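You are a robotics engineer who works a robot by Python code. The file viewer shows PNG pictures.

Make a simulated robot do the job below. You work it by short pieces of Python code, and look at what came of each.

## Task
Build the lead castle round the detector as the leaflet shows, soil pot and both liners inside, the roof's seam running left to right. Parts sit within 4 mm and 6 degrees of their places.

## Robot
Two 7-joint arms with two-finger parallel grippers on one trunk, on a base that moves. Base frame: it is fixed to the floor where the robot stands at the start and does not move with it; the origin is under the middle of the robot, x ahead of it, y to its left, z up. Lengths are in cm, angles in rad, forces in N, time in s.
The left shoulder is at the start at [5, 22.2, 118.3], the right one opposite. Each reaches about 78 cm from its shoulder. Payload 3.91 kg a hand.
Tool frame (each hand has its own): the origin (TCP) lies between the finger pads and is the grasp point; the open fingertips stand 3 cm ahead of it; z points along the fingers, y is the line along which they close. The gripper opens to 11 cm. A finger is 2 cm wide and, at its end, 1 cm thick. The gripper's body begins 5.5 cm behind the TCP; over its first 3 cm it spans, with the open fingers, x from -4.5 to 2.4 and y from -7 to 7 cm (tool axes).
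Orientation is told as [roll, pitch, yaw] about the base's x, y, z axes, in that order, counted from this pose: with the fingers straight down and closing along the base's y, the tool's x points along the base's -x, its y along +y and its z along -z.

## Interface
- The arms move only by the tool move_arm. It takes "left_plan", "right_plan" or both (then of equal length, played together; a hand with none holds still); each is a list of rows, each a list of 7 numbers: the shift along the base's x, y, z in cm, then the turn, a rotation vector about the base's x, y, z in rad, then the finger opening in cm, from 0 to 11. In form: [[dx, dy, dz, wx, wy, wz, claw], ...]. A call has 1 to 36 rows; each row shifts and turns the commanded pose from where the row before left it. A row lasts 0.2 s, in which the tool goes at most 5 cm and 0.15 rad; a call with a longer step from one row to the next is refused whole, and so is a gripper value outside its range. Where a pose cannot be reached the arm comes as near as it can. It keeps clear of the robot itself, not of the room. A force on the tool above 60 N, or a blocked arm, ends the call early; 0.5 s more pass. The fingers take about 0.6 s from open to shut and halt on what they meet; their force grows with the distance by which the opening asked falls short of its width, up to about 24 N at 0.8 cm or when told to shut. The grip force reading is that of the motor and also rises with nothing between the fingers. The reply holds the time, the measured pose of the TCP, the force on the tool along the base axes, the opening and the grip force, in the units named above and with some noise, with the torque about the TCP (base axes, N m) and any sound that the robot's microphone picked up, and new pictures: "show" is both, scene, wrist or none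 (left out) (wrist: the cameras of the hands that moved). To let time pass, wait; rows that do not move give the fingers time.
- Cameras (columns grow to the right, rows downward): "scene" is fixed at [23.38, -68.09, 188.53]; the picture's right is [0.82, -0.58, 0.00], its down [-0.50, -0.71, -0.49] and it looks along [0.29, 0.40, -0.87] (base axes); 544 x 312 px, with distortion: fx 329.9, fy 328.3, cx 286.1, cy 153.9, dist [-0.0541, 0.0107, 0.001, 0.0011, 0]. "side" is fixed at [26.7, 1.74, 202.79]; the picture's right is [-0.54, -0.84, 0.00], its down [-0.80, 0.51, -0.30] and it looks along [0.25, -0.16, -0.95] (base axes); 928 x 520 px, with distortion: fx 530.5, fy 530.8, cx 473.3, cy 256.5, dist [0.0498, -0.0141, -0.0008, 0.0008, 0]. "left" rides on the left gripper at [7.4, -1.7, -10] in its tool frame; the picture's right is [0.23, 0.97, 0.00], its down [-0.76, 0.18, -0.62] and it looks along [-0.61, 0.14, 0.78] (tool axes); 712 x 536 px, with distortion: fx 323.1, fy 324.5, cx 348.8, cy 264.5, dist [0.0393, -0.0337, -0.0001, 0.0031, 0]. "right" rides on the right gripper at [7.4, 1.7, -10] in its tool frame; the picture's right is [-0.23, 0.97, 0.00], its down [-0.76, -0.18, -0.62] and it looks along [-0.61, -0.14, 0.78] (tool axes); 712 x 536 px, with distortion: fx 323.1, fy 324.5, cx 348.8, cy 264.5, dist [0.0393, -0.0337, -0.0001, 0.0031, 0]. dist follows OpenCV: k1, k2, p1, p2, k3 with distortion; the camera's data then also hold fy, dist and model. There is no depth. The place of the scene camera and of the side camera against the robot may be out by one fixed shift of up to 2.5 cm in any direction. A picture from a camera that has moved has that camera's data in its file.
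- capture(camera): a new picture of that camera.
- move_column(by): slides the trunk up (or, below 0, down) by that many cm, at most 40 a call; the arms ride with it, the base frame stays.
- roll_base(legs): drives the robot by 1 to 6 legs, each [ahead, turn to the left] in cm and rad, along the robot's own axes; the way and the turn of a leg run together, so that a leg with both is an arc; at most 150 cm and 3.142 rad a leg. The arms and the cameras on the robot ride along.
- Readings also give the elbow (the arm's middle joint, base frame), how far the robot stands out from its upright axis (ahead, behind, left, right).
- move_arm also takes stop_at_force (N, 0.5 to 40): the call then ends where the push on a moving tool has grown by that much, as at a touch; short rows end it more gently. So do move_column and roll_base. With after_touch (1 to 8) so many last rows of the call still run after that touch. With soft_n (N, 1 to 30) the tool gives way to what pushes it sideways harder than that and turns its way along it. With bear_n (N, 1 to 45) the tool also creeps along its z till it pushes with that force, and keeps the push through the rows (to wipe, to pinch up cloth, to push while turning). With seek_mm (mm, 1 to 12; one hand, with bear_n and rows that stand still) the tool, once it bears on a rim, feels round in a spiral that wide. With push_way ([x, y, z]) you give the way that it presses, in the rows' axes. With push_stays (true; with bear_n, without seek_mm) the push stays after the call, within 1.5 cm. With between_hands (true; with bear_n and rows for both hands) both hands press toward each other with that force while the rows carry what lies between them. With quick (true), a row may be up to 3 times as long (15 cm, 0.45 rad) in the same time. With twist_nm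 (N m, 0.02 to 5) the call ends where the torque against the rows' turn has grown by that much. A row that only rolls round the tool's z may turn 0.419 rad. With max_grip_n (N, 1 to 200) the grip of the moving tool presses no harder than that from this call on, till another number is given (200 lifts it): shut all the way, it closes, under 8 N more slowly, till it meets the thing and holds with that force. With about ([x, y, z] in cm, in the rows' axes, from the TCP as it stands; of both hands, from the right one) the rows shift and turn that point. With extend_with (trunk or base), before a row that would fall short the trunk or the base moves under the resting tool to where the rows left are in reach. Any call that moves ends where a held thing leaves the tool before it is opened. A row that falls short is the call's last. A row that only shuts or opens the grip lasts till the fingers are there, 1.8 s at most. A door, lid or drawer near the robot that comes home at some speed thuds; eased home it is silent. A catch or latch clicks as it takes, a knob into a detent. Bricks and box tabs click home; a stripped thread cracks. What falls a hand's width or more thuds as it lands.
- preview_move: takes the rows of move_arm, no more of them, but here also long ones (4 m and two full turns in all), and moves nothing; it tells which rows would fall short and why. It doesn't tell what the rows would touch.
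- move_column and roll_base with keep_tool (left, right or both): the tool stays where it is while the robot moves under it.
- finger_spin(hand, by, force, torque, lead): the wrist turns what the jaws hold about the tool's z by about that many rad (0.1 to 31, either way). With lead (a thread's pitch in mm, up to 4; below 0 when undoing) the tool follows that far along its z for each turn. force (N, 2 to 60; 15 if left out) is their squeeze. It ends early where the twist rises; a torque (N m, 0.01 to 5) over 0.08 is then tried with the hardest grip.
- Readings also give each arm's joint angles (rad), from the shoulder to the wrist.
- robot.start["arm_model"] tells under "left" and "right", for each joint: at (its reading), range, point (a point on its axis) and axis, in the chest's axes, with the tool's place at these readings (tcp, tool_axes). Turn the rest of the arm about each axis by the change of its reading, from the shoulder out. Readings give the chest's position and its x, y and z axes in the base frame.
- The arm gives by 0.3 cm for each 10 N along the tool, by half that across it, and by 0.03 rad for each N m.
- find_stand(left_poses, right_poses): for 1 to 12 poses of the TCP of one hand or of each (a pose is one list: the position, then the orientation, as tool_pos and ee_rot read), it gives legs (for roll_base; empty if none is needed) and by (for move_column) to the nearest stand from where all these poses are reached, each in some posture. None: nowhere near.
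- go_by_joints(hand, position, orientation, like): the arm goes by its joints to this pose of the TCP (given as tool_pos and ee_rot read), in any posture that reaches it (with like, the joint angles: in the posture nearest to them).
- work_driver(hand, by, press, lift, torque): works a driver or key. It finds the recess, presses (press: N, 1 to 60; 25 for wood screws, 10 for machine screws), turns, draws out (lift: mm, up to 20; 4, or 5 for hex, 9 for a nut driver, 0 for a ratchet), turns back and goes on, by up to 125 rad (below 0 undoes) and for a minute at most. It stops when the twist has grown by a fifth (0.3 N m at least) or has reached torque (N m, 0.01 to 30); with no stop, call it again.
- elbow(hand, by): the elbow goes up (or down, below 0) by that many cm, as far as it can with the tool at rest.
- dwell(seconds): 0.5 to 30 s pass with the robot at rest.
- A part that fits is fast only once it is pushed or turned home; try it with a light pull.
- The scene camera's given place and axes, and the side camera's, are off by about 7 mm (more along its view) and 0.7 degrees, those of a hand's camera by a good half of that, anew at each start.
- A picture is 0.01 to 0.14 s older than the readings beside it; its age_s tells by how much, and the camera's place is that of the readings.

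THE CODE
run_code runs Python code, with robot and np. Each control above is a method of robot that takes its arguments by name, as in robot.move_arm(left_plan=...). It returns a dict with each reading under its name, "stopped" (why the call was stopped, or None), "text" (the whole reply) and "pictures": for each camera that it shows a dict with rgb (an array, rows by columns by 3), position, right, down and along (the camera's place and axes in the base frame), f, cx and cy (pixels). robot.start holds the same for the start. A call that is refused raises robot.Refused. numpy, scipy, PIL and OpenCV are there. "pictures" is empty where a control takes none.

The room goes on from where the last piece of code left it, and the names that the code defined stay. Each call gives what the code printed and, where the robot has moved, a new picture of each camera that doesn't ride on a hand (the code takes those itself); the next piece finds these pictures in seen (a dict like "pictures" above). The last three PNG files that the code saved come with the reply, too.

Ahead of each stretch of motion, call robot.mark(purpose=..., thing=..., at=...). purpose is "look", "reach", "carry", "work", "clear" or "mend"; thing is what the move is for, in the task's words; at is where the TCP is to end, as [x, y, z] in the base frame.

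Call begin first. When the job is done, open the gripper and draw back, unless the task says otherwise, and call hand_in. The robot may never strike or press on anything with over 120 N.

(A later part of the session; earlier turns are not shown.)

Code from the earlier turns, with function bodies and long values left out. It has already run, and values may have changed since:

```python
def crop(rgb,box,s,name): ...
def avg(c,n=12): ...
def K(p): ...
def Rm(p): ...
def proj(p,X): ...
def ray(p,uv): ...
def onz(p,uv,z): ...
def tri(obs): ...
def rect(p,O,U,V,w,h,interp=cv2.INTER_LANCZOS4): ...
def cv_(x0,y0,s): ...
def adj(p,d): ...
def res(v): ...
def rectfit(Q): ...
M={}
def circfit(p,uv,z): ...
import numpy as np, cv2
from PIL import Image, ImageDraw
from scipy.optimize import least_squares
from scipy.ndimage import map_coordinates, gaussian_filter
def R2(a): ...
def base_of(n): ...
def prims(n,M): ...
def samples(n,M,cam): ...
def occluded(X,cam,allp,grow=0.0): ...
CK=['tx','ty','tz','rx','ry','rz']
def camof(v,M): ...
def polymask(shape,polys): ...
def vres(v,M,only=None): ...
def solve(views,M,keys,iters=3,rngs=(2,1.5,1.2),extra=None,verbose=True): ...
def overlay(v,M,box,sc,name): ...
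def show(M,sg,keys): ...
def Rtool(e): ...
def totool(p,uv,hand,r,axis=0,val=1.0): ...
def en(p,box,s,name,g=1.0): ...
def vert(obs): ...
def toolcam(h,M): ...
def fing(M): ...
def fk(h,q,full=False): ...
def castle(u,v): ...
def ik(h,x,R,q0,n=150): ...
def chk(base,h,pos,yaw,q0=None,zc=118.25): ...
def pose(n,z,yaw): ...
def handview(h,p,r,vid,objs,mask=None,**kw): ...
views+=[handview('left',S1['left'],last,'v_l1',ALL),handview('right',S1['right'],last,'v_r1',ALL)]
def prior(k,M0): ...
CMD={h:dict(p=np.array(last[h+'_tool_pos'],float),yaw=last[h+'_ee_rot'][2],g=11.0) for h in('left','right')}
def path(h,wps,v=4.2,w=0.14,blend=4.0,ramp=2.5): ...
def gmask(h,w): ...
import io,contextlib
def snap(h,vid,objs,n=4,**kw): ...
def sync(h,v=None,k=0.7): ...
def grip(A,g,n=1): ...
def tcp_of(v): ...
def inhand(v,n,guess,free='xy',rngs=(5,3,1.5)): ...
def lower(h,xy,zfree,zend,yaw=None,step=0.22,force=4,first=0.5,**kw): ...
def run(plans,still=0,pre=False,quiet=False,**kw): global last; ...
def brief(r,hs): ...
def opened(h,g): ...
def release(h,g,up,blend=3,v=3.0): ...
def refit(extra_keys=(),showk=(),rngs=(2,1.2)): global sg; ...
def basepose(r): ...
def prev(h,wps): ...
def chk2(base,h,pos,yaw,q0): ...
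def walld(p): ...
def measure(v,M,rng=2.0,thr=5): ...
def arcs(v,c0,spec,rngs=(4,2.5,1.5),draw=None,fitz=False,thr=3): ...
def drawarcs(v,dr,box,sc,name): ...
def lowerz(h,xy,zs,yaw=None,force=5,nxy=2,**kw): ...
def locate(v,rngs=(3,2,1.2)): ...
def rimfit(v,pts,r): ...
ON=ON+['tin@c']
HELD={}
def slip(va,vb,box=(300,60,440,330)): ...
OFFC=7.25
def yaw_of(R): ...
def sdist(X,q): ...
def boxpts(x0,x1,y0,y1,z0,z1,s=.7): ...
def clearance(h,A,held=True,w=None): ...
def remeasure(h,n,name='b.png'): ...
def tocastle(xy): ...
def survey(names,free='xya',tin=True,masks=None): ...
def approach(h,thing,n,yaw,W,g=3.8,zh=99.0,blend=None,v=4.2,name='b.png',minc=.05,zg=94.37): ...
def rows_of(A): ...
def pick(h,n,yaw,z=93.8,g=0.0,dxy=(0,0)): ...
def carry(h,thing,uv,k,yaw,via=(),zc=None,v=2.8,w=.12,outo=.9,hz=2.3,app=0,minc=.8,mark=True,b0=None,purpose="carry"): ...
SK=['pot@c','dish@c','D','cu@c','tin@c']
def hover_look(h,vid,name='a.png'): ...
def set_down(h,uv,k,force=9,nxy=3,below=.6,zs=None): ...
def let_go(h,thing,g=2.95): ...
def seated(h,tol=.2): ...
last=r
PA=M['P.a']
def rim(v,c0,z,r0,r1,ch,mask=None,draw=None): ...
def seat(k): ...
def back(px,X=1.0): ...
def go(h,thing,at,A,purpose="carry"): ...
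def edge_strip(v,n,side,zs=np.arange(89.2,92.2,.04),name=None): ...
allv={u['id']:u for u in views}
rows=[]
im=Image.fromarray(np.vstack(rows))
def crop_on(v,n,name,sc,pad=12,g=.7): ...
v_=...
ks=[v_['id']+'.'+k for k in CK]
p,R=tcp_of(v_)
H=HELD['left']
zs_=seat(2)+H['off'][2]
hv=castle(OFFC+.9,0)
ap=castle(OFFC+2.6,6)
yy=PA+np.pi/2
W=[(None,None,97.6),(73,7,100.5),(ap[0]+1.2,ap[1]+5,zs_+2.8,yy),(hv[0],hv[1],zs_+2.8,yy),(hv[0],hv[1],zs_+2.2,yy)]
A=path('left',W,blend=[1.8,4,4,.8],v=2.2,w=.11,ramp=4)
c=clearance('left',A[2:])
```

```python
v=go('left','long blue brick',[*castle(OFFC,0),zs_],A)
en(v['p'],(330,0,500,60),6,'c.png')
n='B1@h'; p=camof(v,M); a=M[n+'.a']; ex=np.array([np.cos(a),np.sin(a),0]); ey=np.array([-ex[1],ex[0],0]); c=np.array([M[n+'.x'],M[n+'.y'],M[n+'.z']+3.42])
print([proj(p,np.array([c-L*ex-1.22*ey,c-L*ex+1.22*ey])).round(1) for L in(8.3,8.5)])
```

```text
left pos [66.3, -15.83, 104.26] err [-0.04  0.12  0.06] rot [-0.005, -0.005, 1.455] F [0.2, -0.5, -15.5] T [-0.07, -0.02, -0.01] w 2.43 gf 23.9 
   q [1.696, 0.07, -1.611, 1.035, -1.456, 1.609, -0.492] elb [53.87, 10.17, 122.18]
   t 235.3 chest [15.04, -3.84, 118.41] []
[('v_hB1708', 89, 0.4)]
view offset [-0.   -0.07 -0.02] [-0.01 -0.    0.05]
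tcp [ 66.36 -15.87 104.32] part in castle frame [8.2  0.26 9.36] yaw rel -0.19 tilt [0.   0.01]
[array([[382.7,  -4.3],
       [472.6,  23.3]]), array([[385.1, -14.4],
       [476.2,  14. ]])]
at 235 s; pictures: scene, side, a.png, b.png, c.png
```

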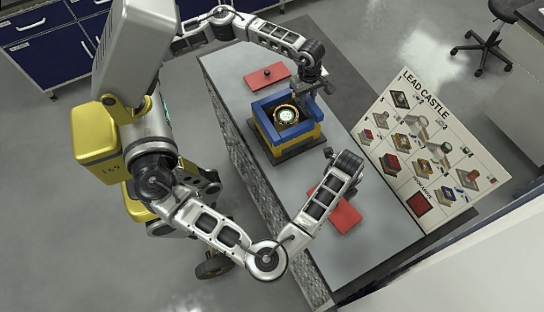

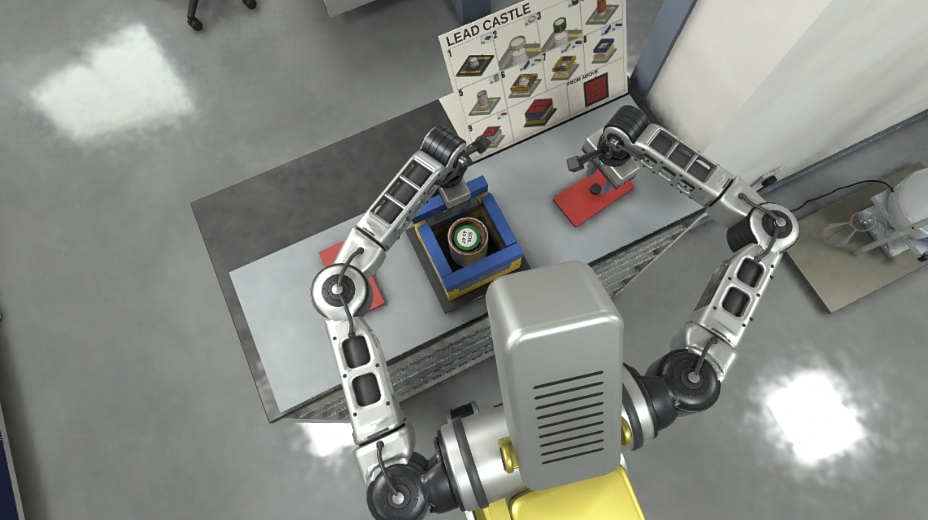

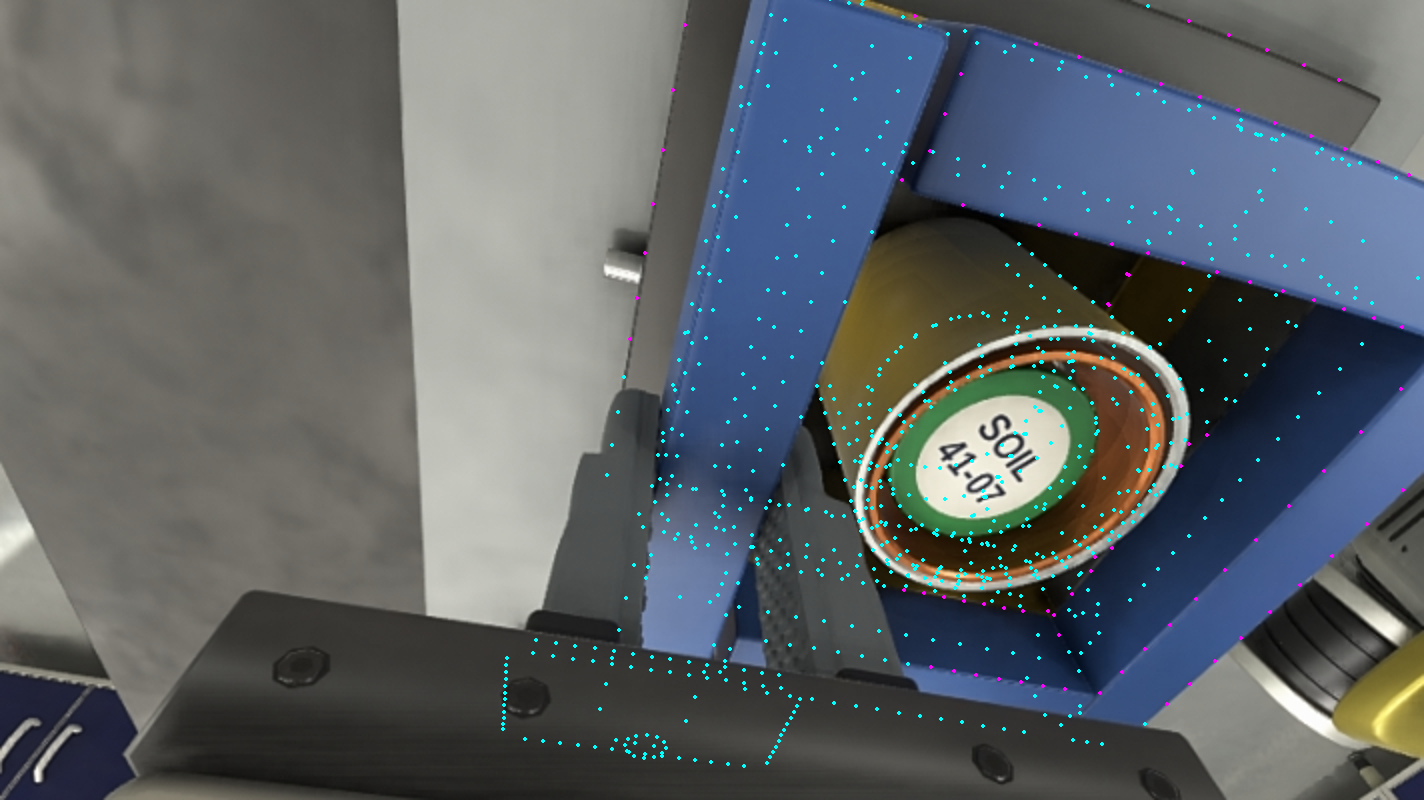

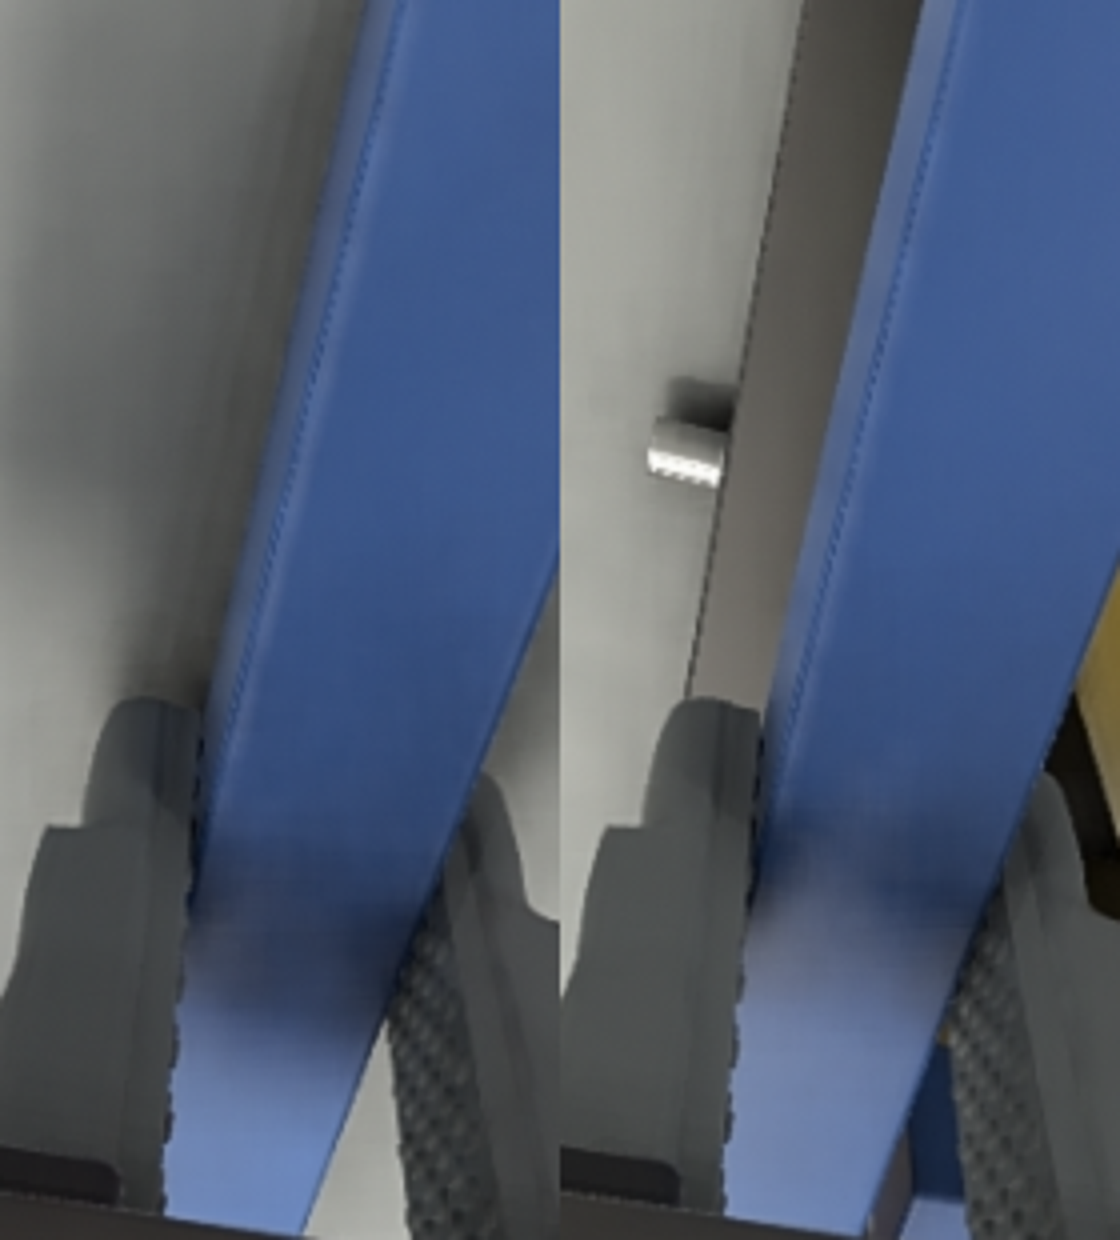

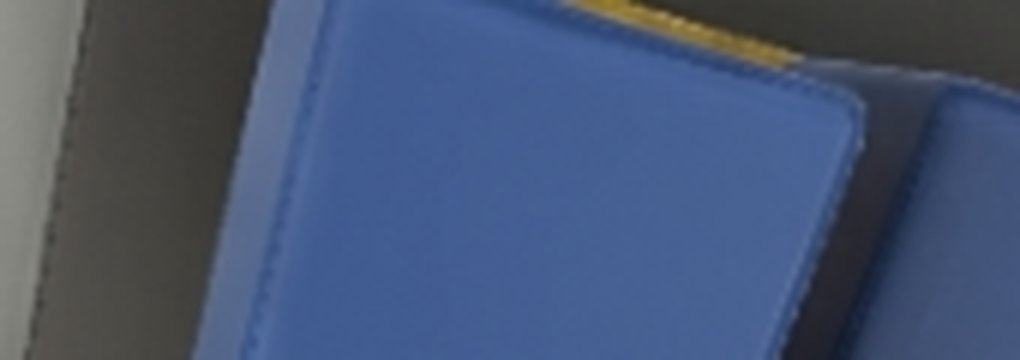

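```python
for z in (100.4,100.5):
    print(z,'grey',rim(v,castle(0,-.2),z,3.65,4.25,lambda a:a.min(-1)),'copper',rim(v,castle(0,0),z,3.2,3.8,lambda a:a[...,0]-a[...,2]))
print('pot',tocastle(arcs(v,[58.35,-15.08],[(99.35,2.02,180,170)],rngs=(8,4,2))[0]).round(2))
v=set_down('left',(OFFC+.02,0),2,force=12); print(last['stopped'], last['left_ft_force'])
```

```text
100.4 grey (array([-0.11, -0.14]), np.float64(3.97), 78, 0.01) copper (array([-0.04, -0.03]), np.float64(3.49), 82, 0.011)
100.5 grey (array([-0.04, -0.19]), np.float64(3.94), 78, 0.01) copper (array([ 0.03, -0.09]), np.float64(3.47), 80, 0.011)
pot [0.01 0.07]
left pos [65.47, -15.93, 102.13] err [0.05 0.08 0.  ] rot [-0.005, -0.004, 1.463] F [1.0, -1.8, -12.3] T [-0.04, -0.01, -0.01] w 2.43 gf 24.1 
   q [1.662, 0.086, -1.628, 1.098, -1.475, 1.569, -0.442] elb [53.95, 10.43, 121.07]
   t 238.0 chest [15.02, -3.86, 118.39] []
   stopped: stopped in row 10 (left hand): the force on t of 10
[('v_sB1718', 66, 0.41)]
view offset [-0.02 -0.05 -0.01] [ 0.   -0.01  0.02]
tcp [ 65.44 -15.99 102.08] part in castle frame [7.3  0.03 7.11] yaw rel 0.11 tilt [0. 0.]
height over seat 0.08
stopped in row 10 (left hand): the force on the tool changed by as much as was asked; the commanded pose now lies on the row's line, as far along as the tool got [1.0, -1.8, -12.3]
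at 238 s; pictures: scene, side, a.png
```

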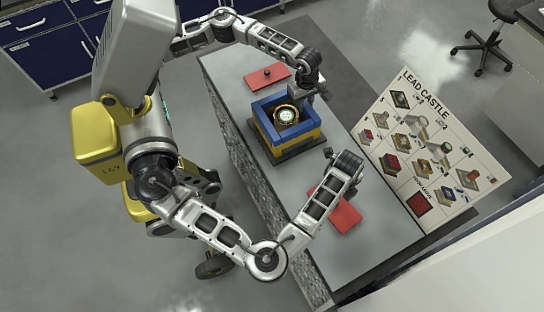

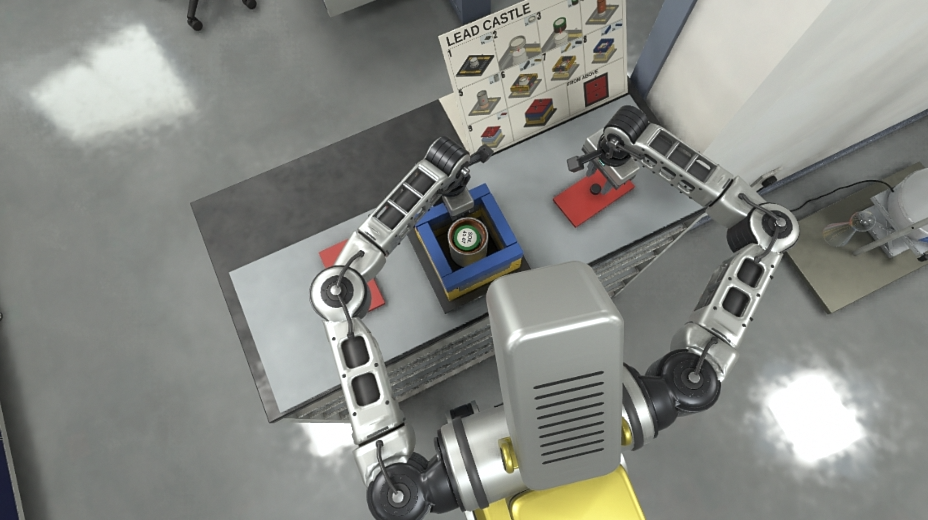

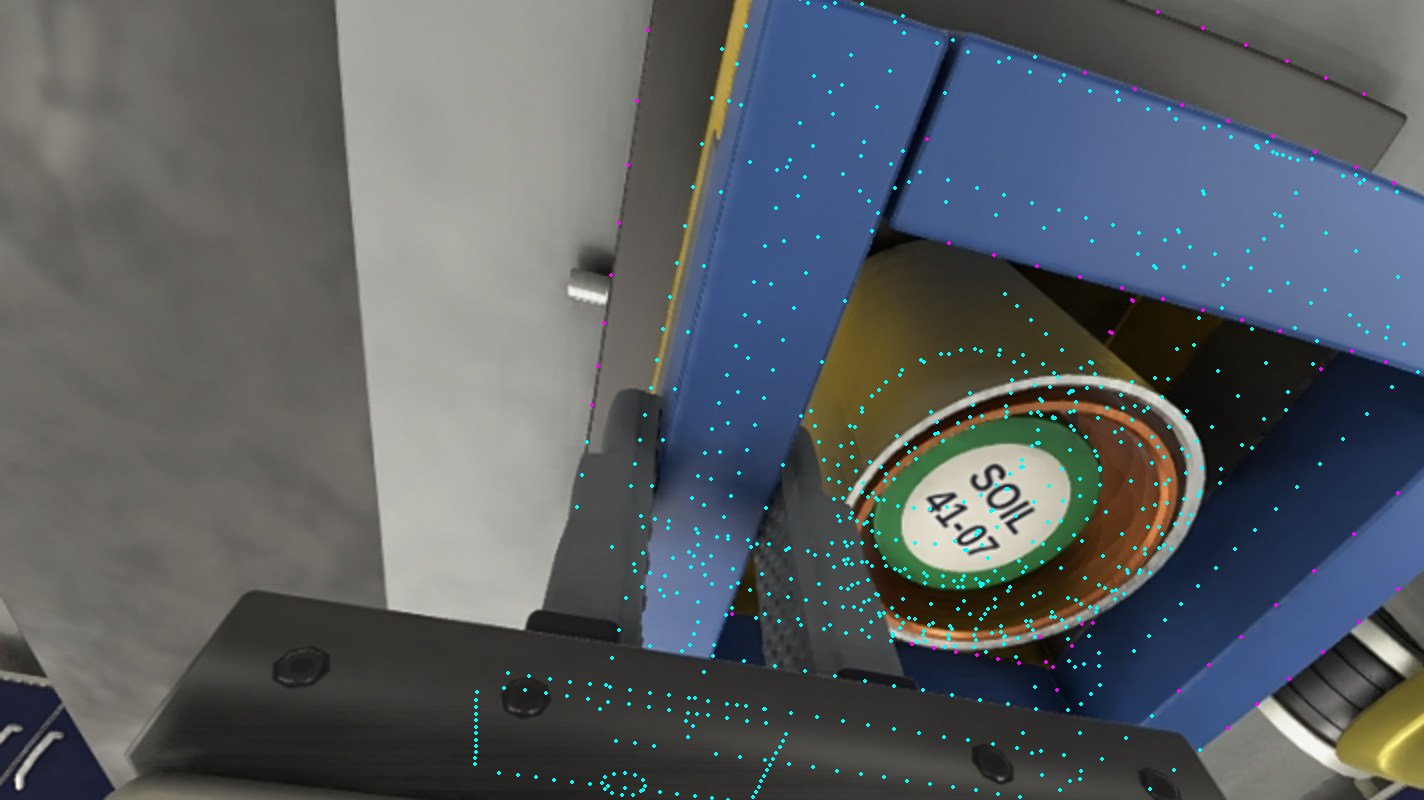

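```python
seated('left'); out=let_go('left','long blue brick',g=2.95); M['B1@c.z']+=.08
vo=snap('left','v_oB1',ON,n=4); vo['skip']=SK; p,R=locate(vo); CMD['left']['p']=p.copy()
print('grey',rim(vo,castle(0,-.2),100.48,3.65,4.25,lambda a:a.min(-1)))
c=CMD['left']['p']
v=approach('left','roof plate','R1',M['R1.a'],[(c[0],c[1],c[2]+4.5),(66.5,-3,106,.85)],g=4.0,zh=99.5,blend=[1.0,6],zg=94.6,minc=.03)
us,uc,M2=survey(['B2@c','B4@c','B3@c','B1@c'])
en(us['p'],(395,170,545,320),7,'a.png'); en(uc['p'],(240,80,340,175),10,'c.png')
```

```text
opened to 2.92 F [0.2, -0.5, -0.2]
[('v_oB1', 86, 0.47)]
view offset [-0.   -0.03 -0.01] [-0.02 -0.02  0.06]
grey (array([-0.05, -0.21]), np.float64(3.93), 66, 0.012)
clearance [('fing', 'B1@c', 0.22, 0.0), ('fing', 'G2@c', 0.75, 0.0), ('fing', 'tin@c', 0.81, 0.0), ('fing', 'B2@c', 1.26, 5.2), ('fing', 'cu@c', 1.32, 0.0), ('fing', 'pot@c', 2.07, 0.0), ('fing', 'dish@c', 2.55, 0.0)]
15 rows: every row is in reach
left pos [66.56, 9.51, 99.69] err [-0.1  -0.    0.19] rot [-0.012, -0.003, -0.095] F [0.1, 0.1, 0.2] T [0.02, -0.01, 0.01] w 4.04 gf 0.1 
   q [1.585, 0.878, -1.581, 1.67, -1.557, 1.559, -2.217] elb [49.63, 32.81, 118.79]
   t 243.4 chest [14.86, -3.8, 118.38] []
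R1.x 66.66±0.01; R1.y 9.51±0.01; R1.a -5.66±0.07; v_aR1.tx 0.04±0.03; v_aR1.ty -0.03±0.03; v_aR1.tz -0.02±0.02; v_aR1.rx -0.02±0.06; v_aR1.ry -0.02±0.06; v_aR1.rz -0.00±0.06
moved by [ 0. -0.  0.]
[('s_a', 102, 0.15), ('s_b', 155, 0.08)]
B2@c off its place [-0.13  0.  ] dz 0.0 yaw 0.16 ± 0.1 0.04
B4@c off its place [-0.07 -0.01] dz 0.0 yaw -0.11 ± 0.1 0.04
B3@c off its place [0.01 0.1 ] dz 0.0 yaw -0.34 ± 0.05 0.07
B1@c off its place [0.01 0.07] dz 0.0 yaw 0.1 ± 0.03 0.07
grey liner off the axis [-0.02 -0.19] r 3.94
pot off the axis [ 0.14 -0.03]
at 243 s; pictures: scene, side, b.png, a.png, c.png
```

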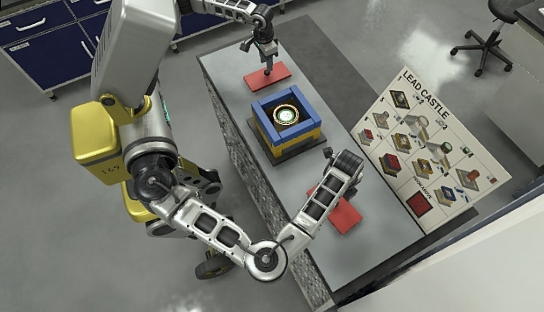

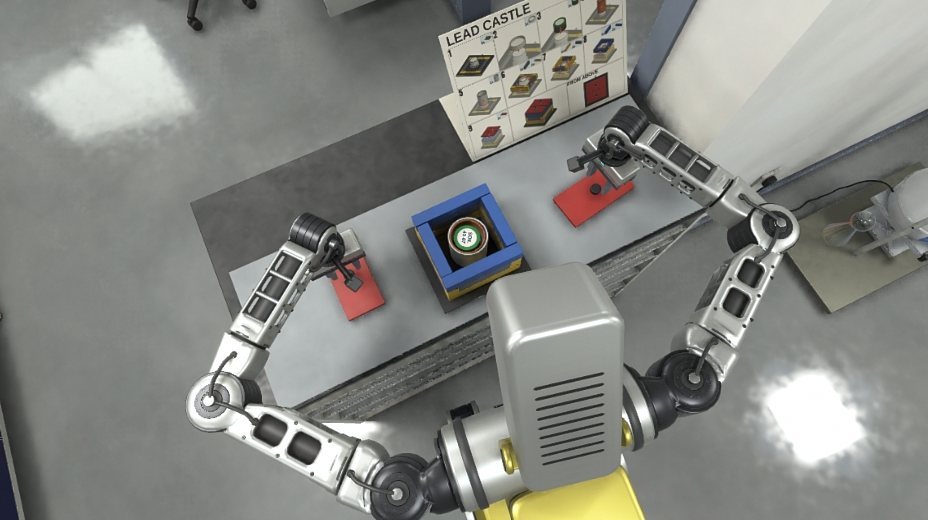

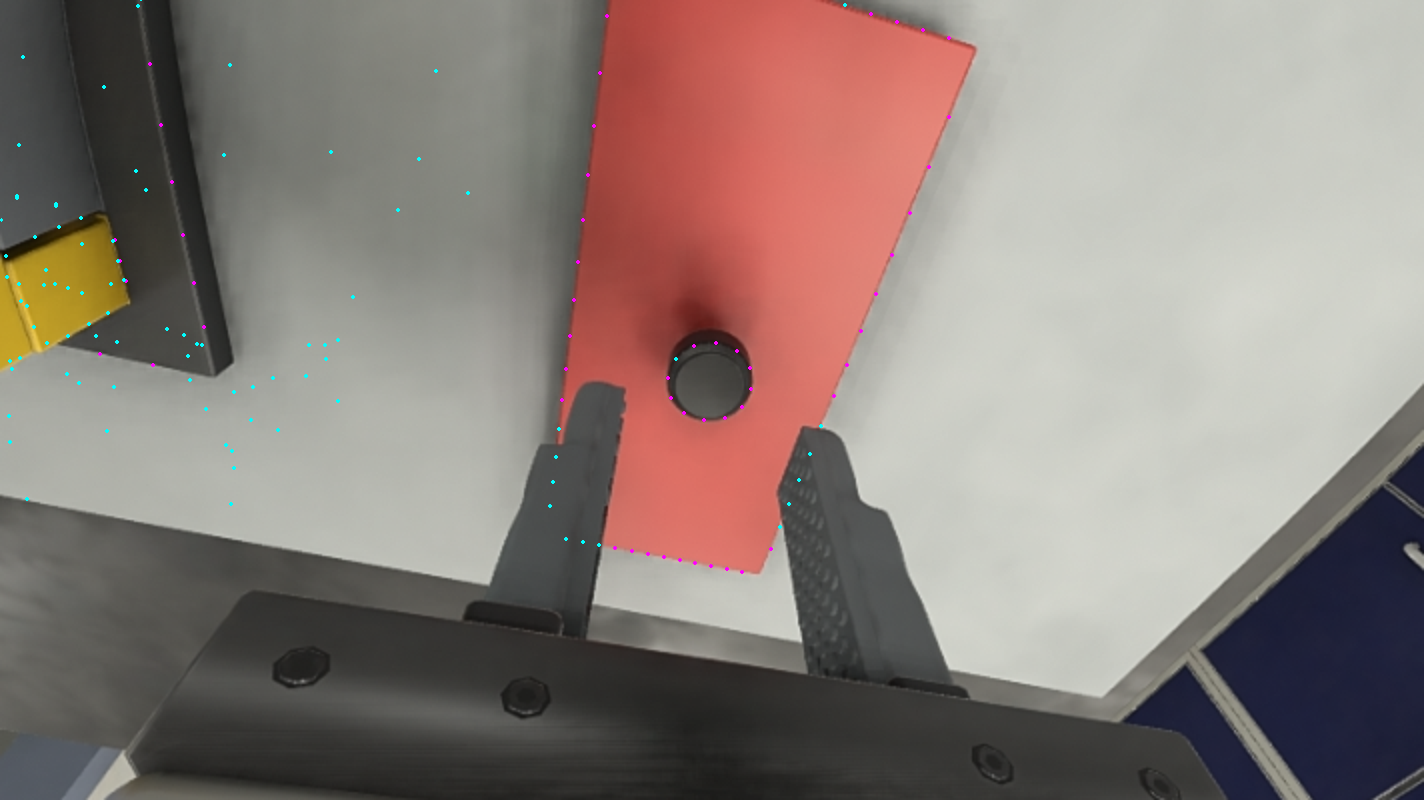

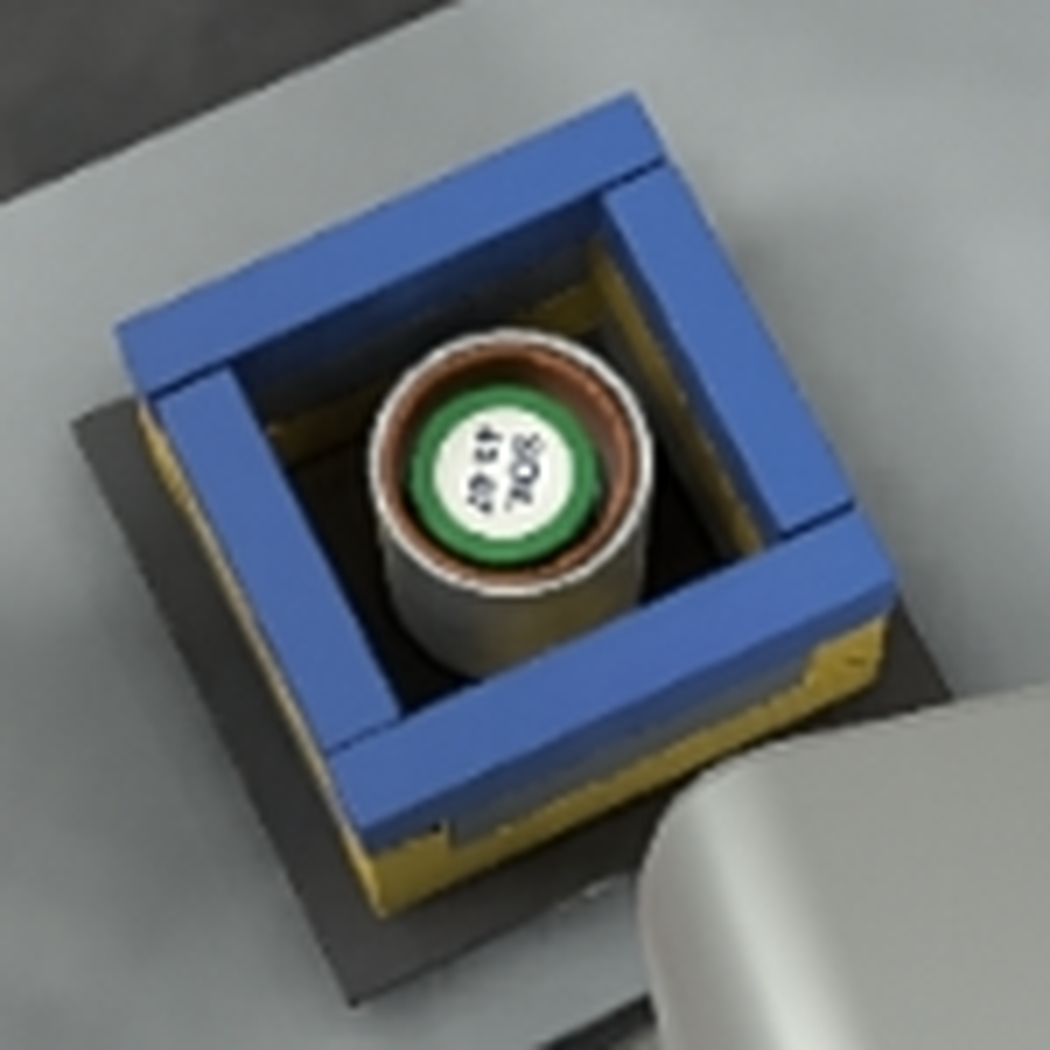

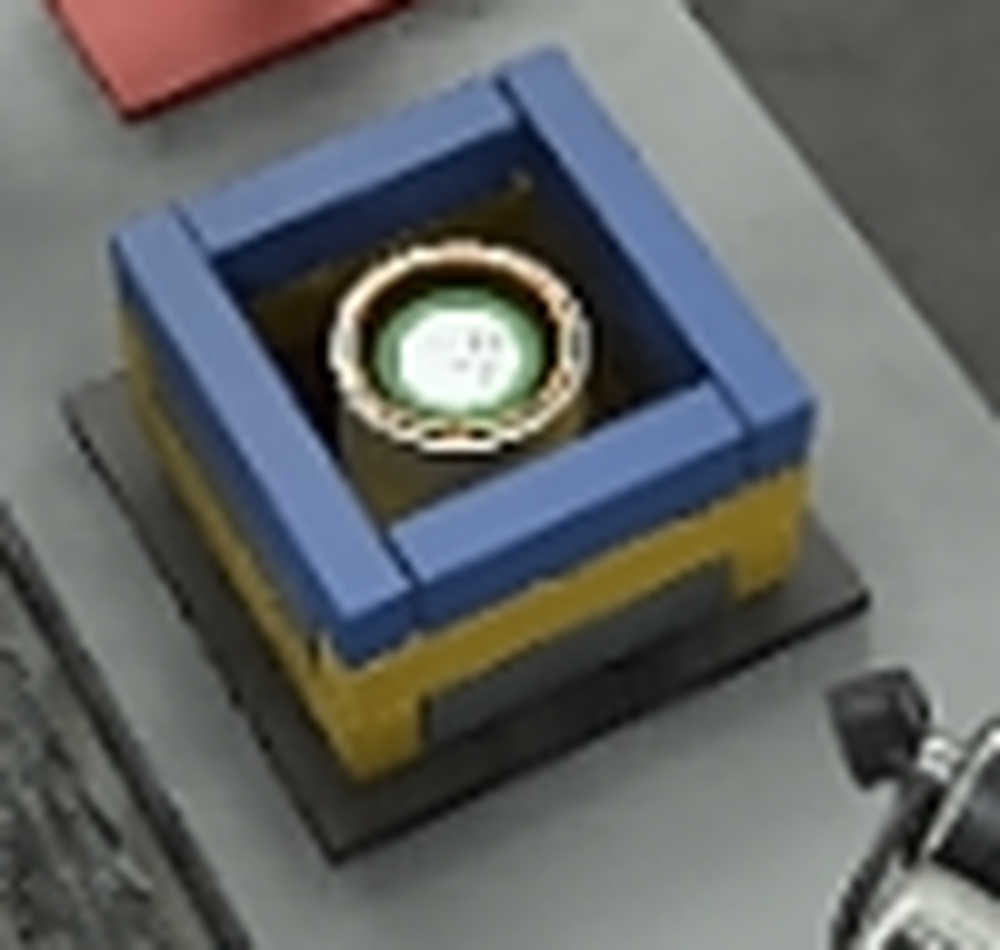

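```python
print(prims('R2',M))
from scipy.spatial.transform import Rotation as Rot
pr=prims('R2',M)[0]; RL,RW,RH=pr[3],pr[4],pr[5]
def plate_fit(v,x0,rngs=(10,5,2.5,1.5),name=None,prior=None):
    """pose of the held plate's top face in the tool frame: x = (tx,ty,tz, rotvec); edges found by redness"""
    h=v['cam']; tc=dict(v['p']); tc.update(toolcam(h,M)); im=gaussian_filter(v['p']['f32'],(.6,.6,0)); red=(im[...,0]-im[...,1])/(im.sum(-1)/3+20)
    L,W=RL/2,RW/2; s=np.linspace(-L+.4,L-.4,50); t=np.linspace(-W+.3,W-.3,25)
    Pp=np.vstack([np.c_[s,np.full(50,W)],np.c_[s,np.full(50,-W)],np.c_[np.full(25,L),t],np.c_[np.full(25,-L),t]]); Nn=np.repeat([[0,1],[0,-1],[1,0],[-1,0]],[50,50,25,25],0)
    Pp=np.c_[Pp,np.zeros(len(Pp))]; Nn=np.c_[Nn,np.zeros(len(Nn))]; Tt=np.cross([0,0,1],Nn)
    f=lambda x,Q:proj(tc,x[:3]+Q@Rot.from_rotvec(x[3:]).as_matrix().T); x=np.array(x0,float)
    for rng in rngs:
        uv=f(x,Pp); tg=f(x,Pp+.05*Tt)-uv; tg/=np.linalg.norm(tg,axis=1)[:,None]; nn=np.c_[-tg[:,1],tg[:,0]]; nn*=np.sign(((f(x,Pp+.05*Nn)-uv)*nn).sum(1))[:,None]
        ss=np.arange(-rng-3,rng+3.01,.25); G=uv[:,None]+ss[None,:,None]*nn[:,None]; I=map_coordinates(red,[G[...,1],G[...,0]],order=1)
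        ii=np.clip(G.round().astype(int),0,[711,535]); ok=~v['mask'][ii[...,1],ii[...,0]].any(1)&(G>1).all((1,2))&(G[...,0]<710).all(1)
        a=I[:,:4].mean(1); b=I[:,-4:].mean(1); ok&=(a-b)>.3; fr=np.clip((I-b[:,None])/(a-b+1e-9)[:,None],0,1); e=ss[0]-.125+fr.sum(1)*.25; tgt=uv+e[:,None]*nn
        sg=np.array(prior if prior is not None else [1,1,1,.1,.1,.1])
        r=least_squares(lambda y:np.r_[((f(y,Pp)-tgt)*nn).sum(1)[ok]/.5,(y-x0)/sg],x,loss='cauchy'); x=r.x
    sd=np.sqrt(np.diag(np.linalg.inv(r.jac.T@r.jac)))
    print('plate in tool',x[:3].round(3),'deg',np.degrees(x[3:]).round(2),'±',sd[:3].round(2),np.degrees(sd[3:]).round(2),'n',[int(ok[a:b].sum()) for a,b in((0,50),(50,100),(100,125),(125,150))],'res',round(float(np.median(np.abs(r.fun[:-6])))*.5,2))
    if name:
        I=Image.fromarray(v['p']['rgb']).crop((0,0,712,400)).resize((1424,800),Image.BICUBIC); d=ImageDraw.Draw(I)
        for (a,b),o in zip((f(x,Pp)+.5)*2,ok): d.ellipse([a-1.5,b-1.5,a+1.5,b+1.5],fill=(0,255,0) if o else (0,255,255))
        I.save(name)
    return x
views[:]=[u for u in views if u['id']!='v_aR2']
with contextlib.redirect_stdout(io.StringIO()): v_=remeasure('right','R2')
p,R=tcp_of(v_); print(p,CMD['right'],last['right_tool_pos'])
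x0=np.r_[(np.array([M['R2.x'],M['R2.y'],91.36])-p)@R,0,0,0]; print(x0); xa=plate_fit(v_,x0,name='a.png')
vl_=[u for u in views if u['id']=='v_aR1'][0]; p,R=tcp_of(vl_); x0=np.r_[(np.array([M['R1.x'],M['R1.y'],91.36])-p)@R,0,0,0]; print(x0,R[2]); xl=plate_fit(vl_,x0,name='b.png')
```

```text
[('box', array([ 54.43, -46.55,  90.43]), np.float64(-1.5274607365885375), np.float64(16.99022637287293), np.float64(8.37712937507093), np.float64(0.9350965804932272)), ('cyl', array([ 54.43, -46.55,  91.36]), np.float64(1.1752525338476068), np.float64(2.1491266139336713), 't')]
[ 54.53 -46.32  99.69] {'p': array([ 54.53, -46.32,  99.69]), 'yaw': np.float64(-1.5302453279191712), 'g': np.float64(4.0)} [54.52, -46.31, 99.61]
[-0.29 -0.11  8.33  0.    0.    0.  ]
plate in tool [-0.3  -0.12  8.36] deg [ 0.41 -0.36 -0.03] ± [0.01 0.01 0.01] [0.43 0.11 0.08] n [25, 28, 6, 19] res 0.03
[0.   0.18 8.36 0.   0.   0.  ] [-0.   -0.01 -1.  ]
plate in tool [0.03 0.16 8.3 ] deg [-0.5   0.46  0.24] ± [0.01 0.01 0.02] [0.47 0.11 0.07] n [30, 27, 8, 18] res 0.04
at 243 s; pictures: a.png, b.png
```

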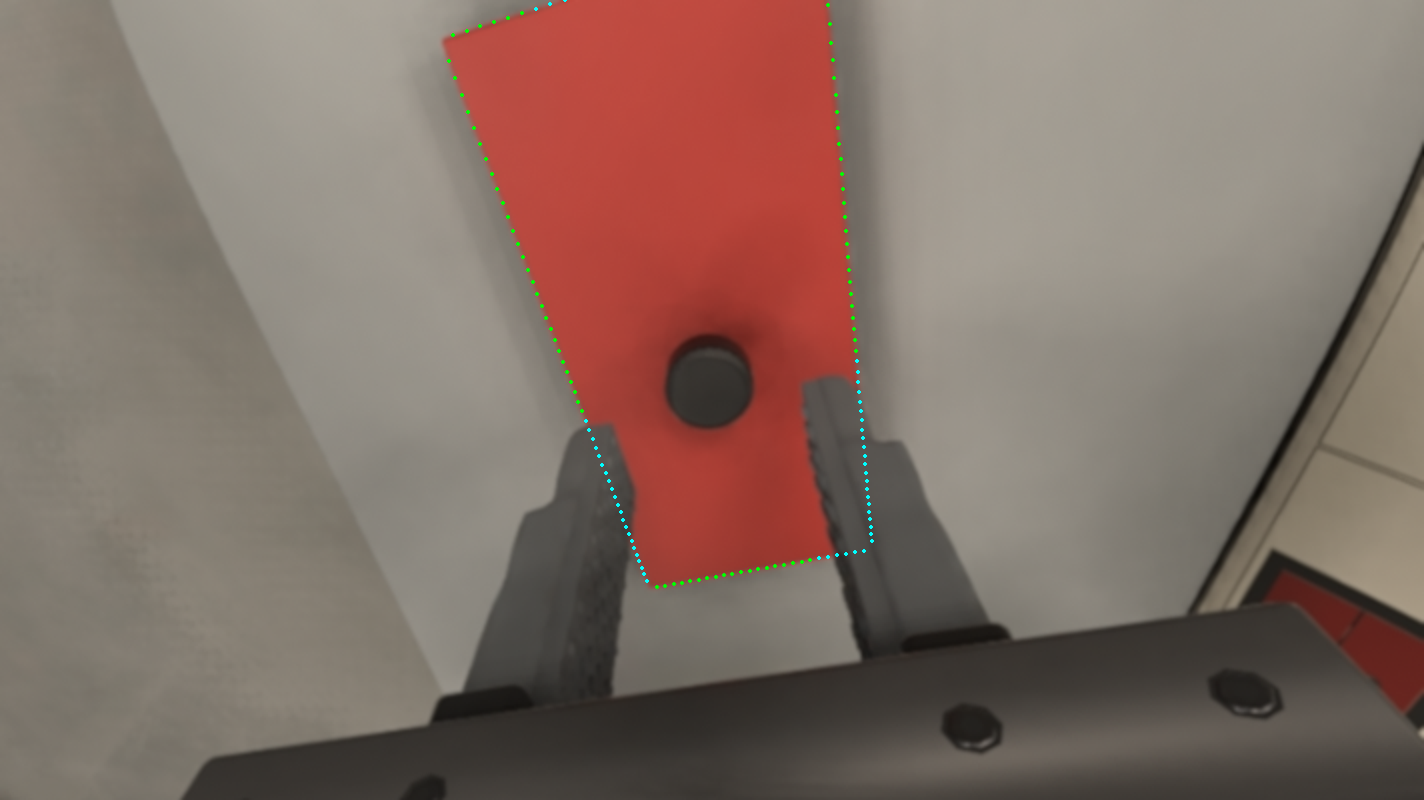

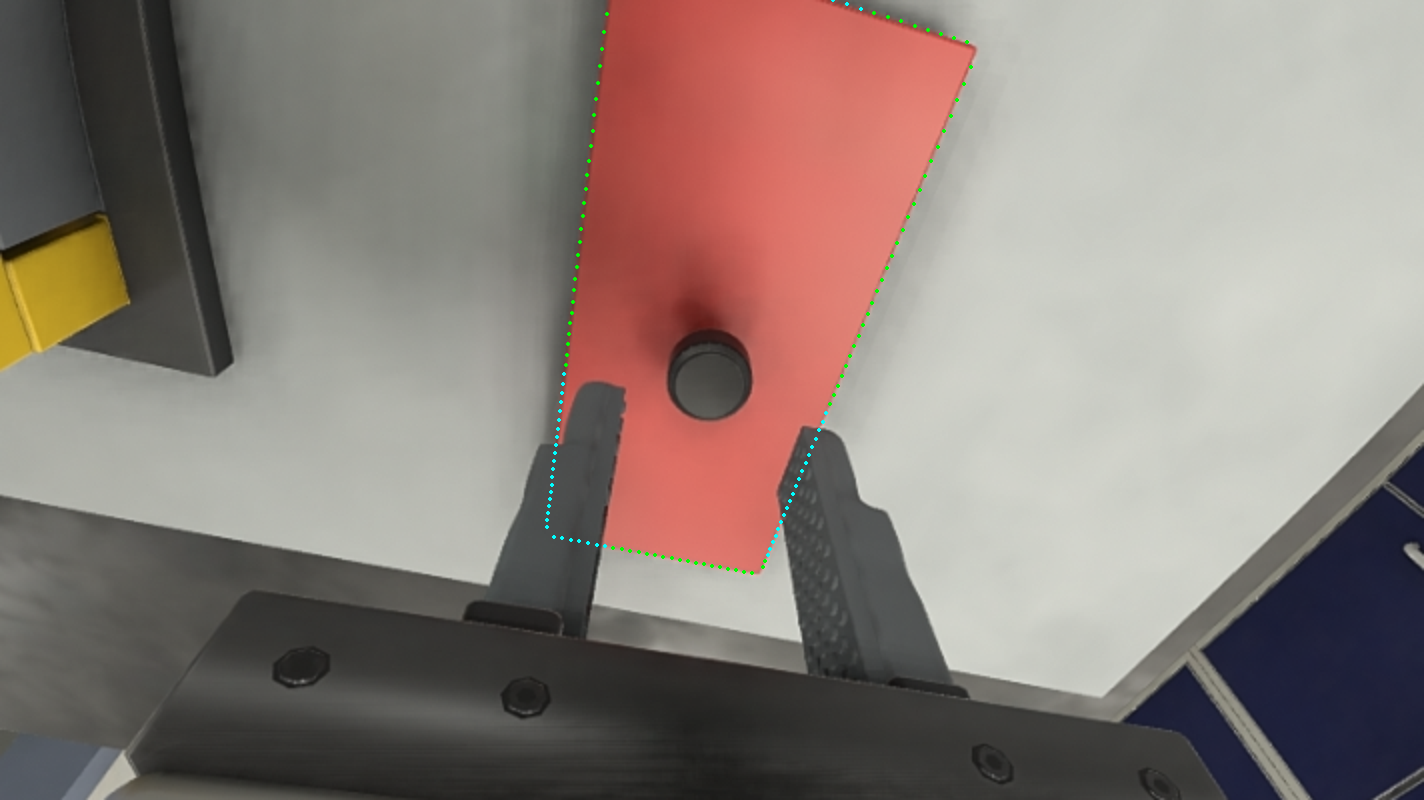

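```python
def pick_plate(h,n,yaw,z=94.7):
    x,y=M[n+'.x'],M[n+'.y']
    robot.mark(purpose="reach",thing="roof plate",at=[x,y,z])
    A=grip(path(h,[(x,y,z+2.5,yaw),(x,y,z,yaw)],v=2.2,blend=1),0.0); assert clearance(h,A[:-1],held=False)>.15
    run({h:A},still=2)
    vg=snap(h,'v_g'+n,ON,n=6); xg=plate_fit(vg,np.r_[0,0,z-91.36,0,0,0],name='a.png',prior=[1,1,1,.01,.01,.1])
    HELD[h]=dict(n=n,off=xg[:3]+[0,0,1.36],vg=vg,x=xg); CMD[h]['p']=.5*(CMD[h]['p']+last[h+'_tool_pos']); ON.remove(n)
    assert 2.2<last[h+'_grip_width']<2.7; return vg
vg=pick_plate('right','R2',M['R2.a'])
robot.mark(purpose="carry",thing="roof plate",at=[*castle(4.25,0),106.2])
c=CMD['right']['p']
A=path('right',[(None,None,c[2]+1.8)],v=.8,ramp=1.5); r=run({'right':A},still=2); print(r['stopped'])
vl=snap('right','v_lR2',ON,n=6); x=plate_fit(vl,HELD['right']['x'],name='b.png')
```

```text
clearance [('fing', 'R2', 0.34, 5.0), ('body', 'R2', 6.69, 5.0)]
right pos [54.4, -46.42, 94.47] err [-0.03  0.13 -0.23] rot [-0.001, 0.004, -1.532] F [-3.6, 0.2, -0.3] T [0.01, -0.01, -0.01] w 2.38 gf 24.2 
   q [1.4, 0.995, -1.487, 1.546, -1.656, 1.506, -1.288] elb [26.42, -53.72, 115.42]
   t 245.6 chest [14.83, -3.79, 118.38] []
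plate in tool [-0.11 -0.    3.31] deg [-0.01 -0.22 -0.02] ± [0.01 0.01 0.02] [0.57 0.17 0.05] n [31, 27, 4, 0] res 0.03
right pos [54.61, -46.73, 95.82] err [ 0.2  -0.25 -0.57] rot [0.001, 0.007, -1.53] F [-0.3, -1.2, -16.7] T [0.02, -0.1, -0.02] w 2.38 gf 24.4 
   q [1.422, 0.998, -1.475, 1.55, -1.646, 1.538, -1.29] elb [26.61, -53.57, 115.98]
   t 247.0 chest [15.03, -3.97, 118.34] []
None
plate in tool [-0.08  0.01  4.55] deg [ 0.27 -0.4  -0.53] ± [0.01 0.01 0.02] [0.72 0.08 0.06] n [32, 29, 4, 11] res 0.05
at 247 s; pictures: scene, side, a.png, b.png
```

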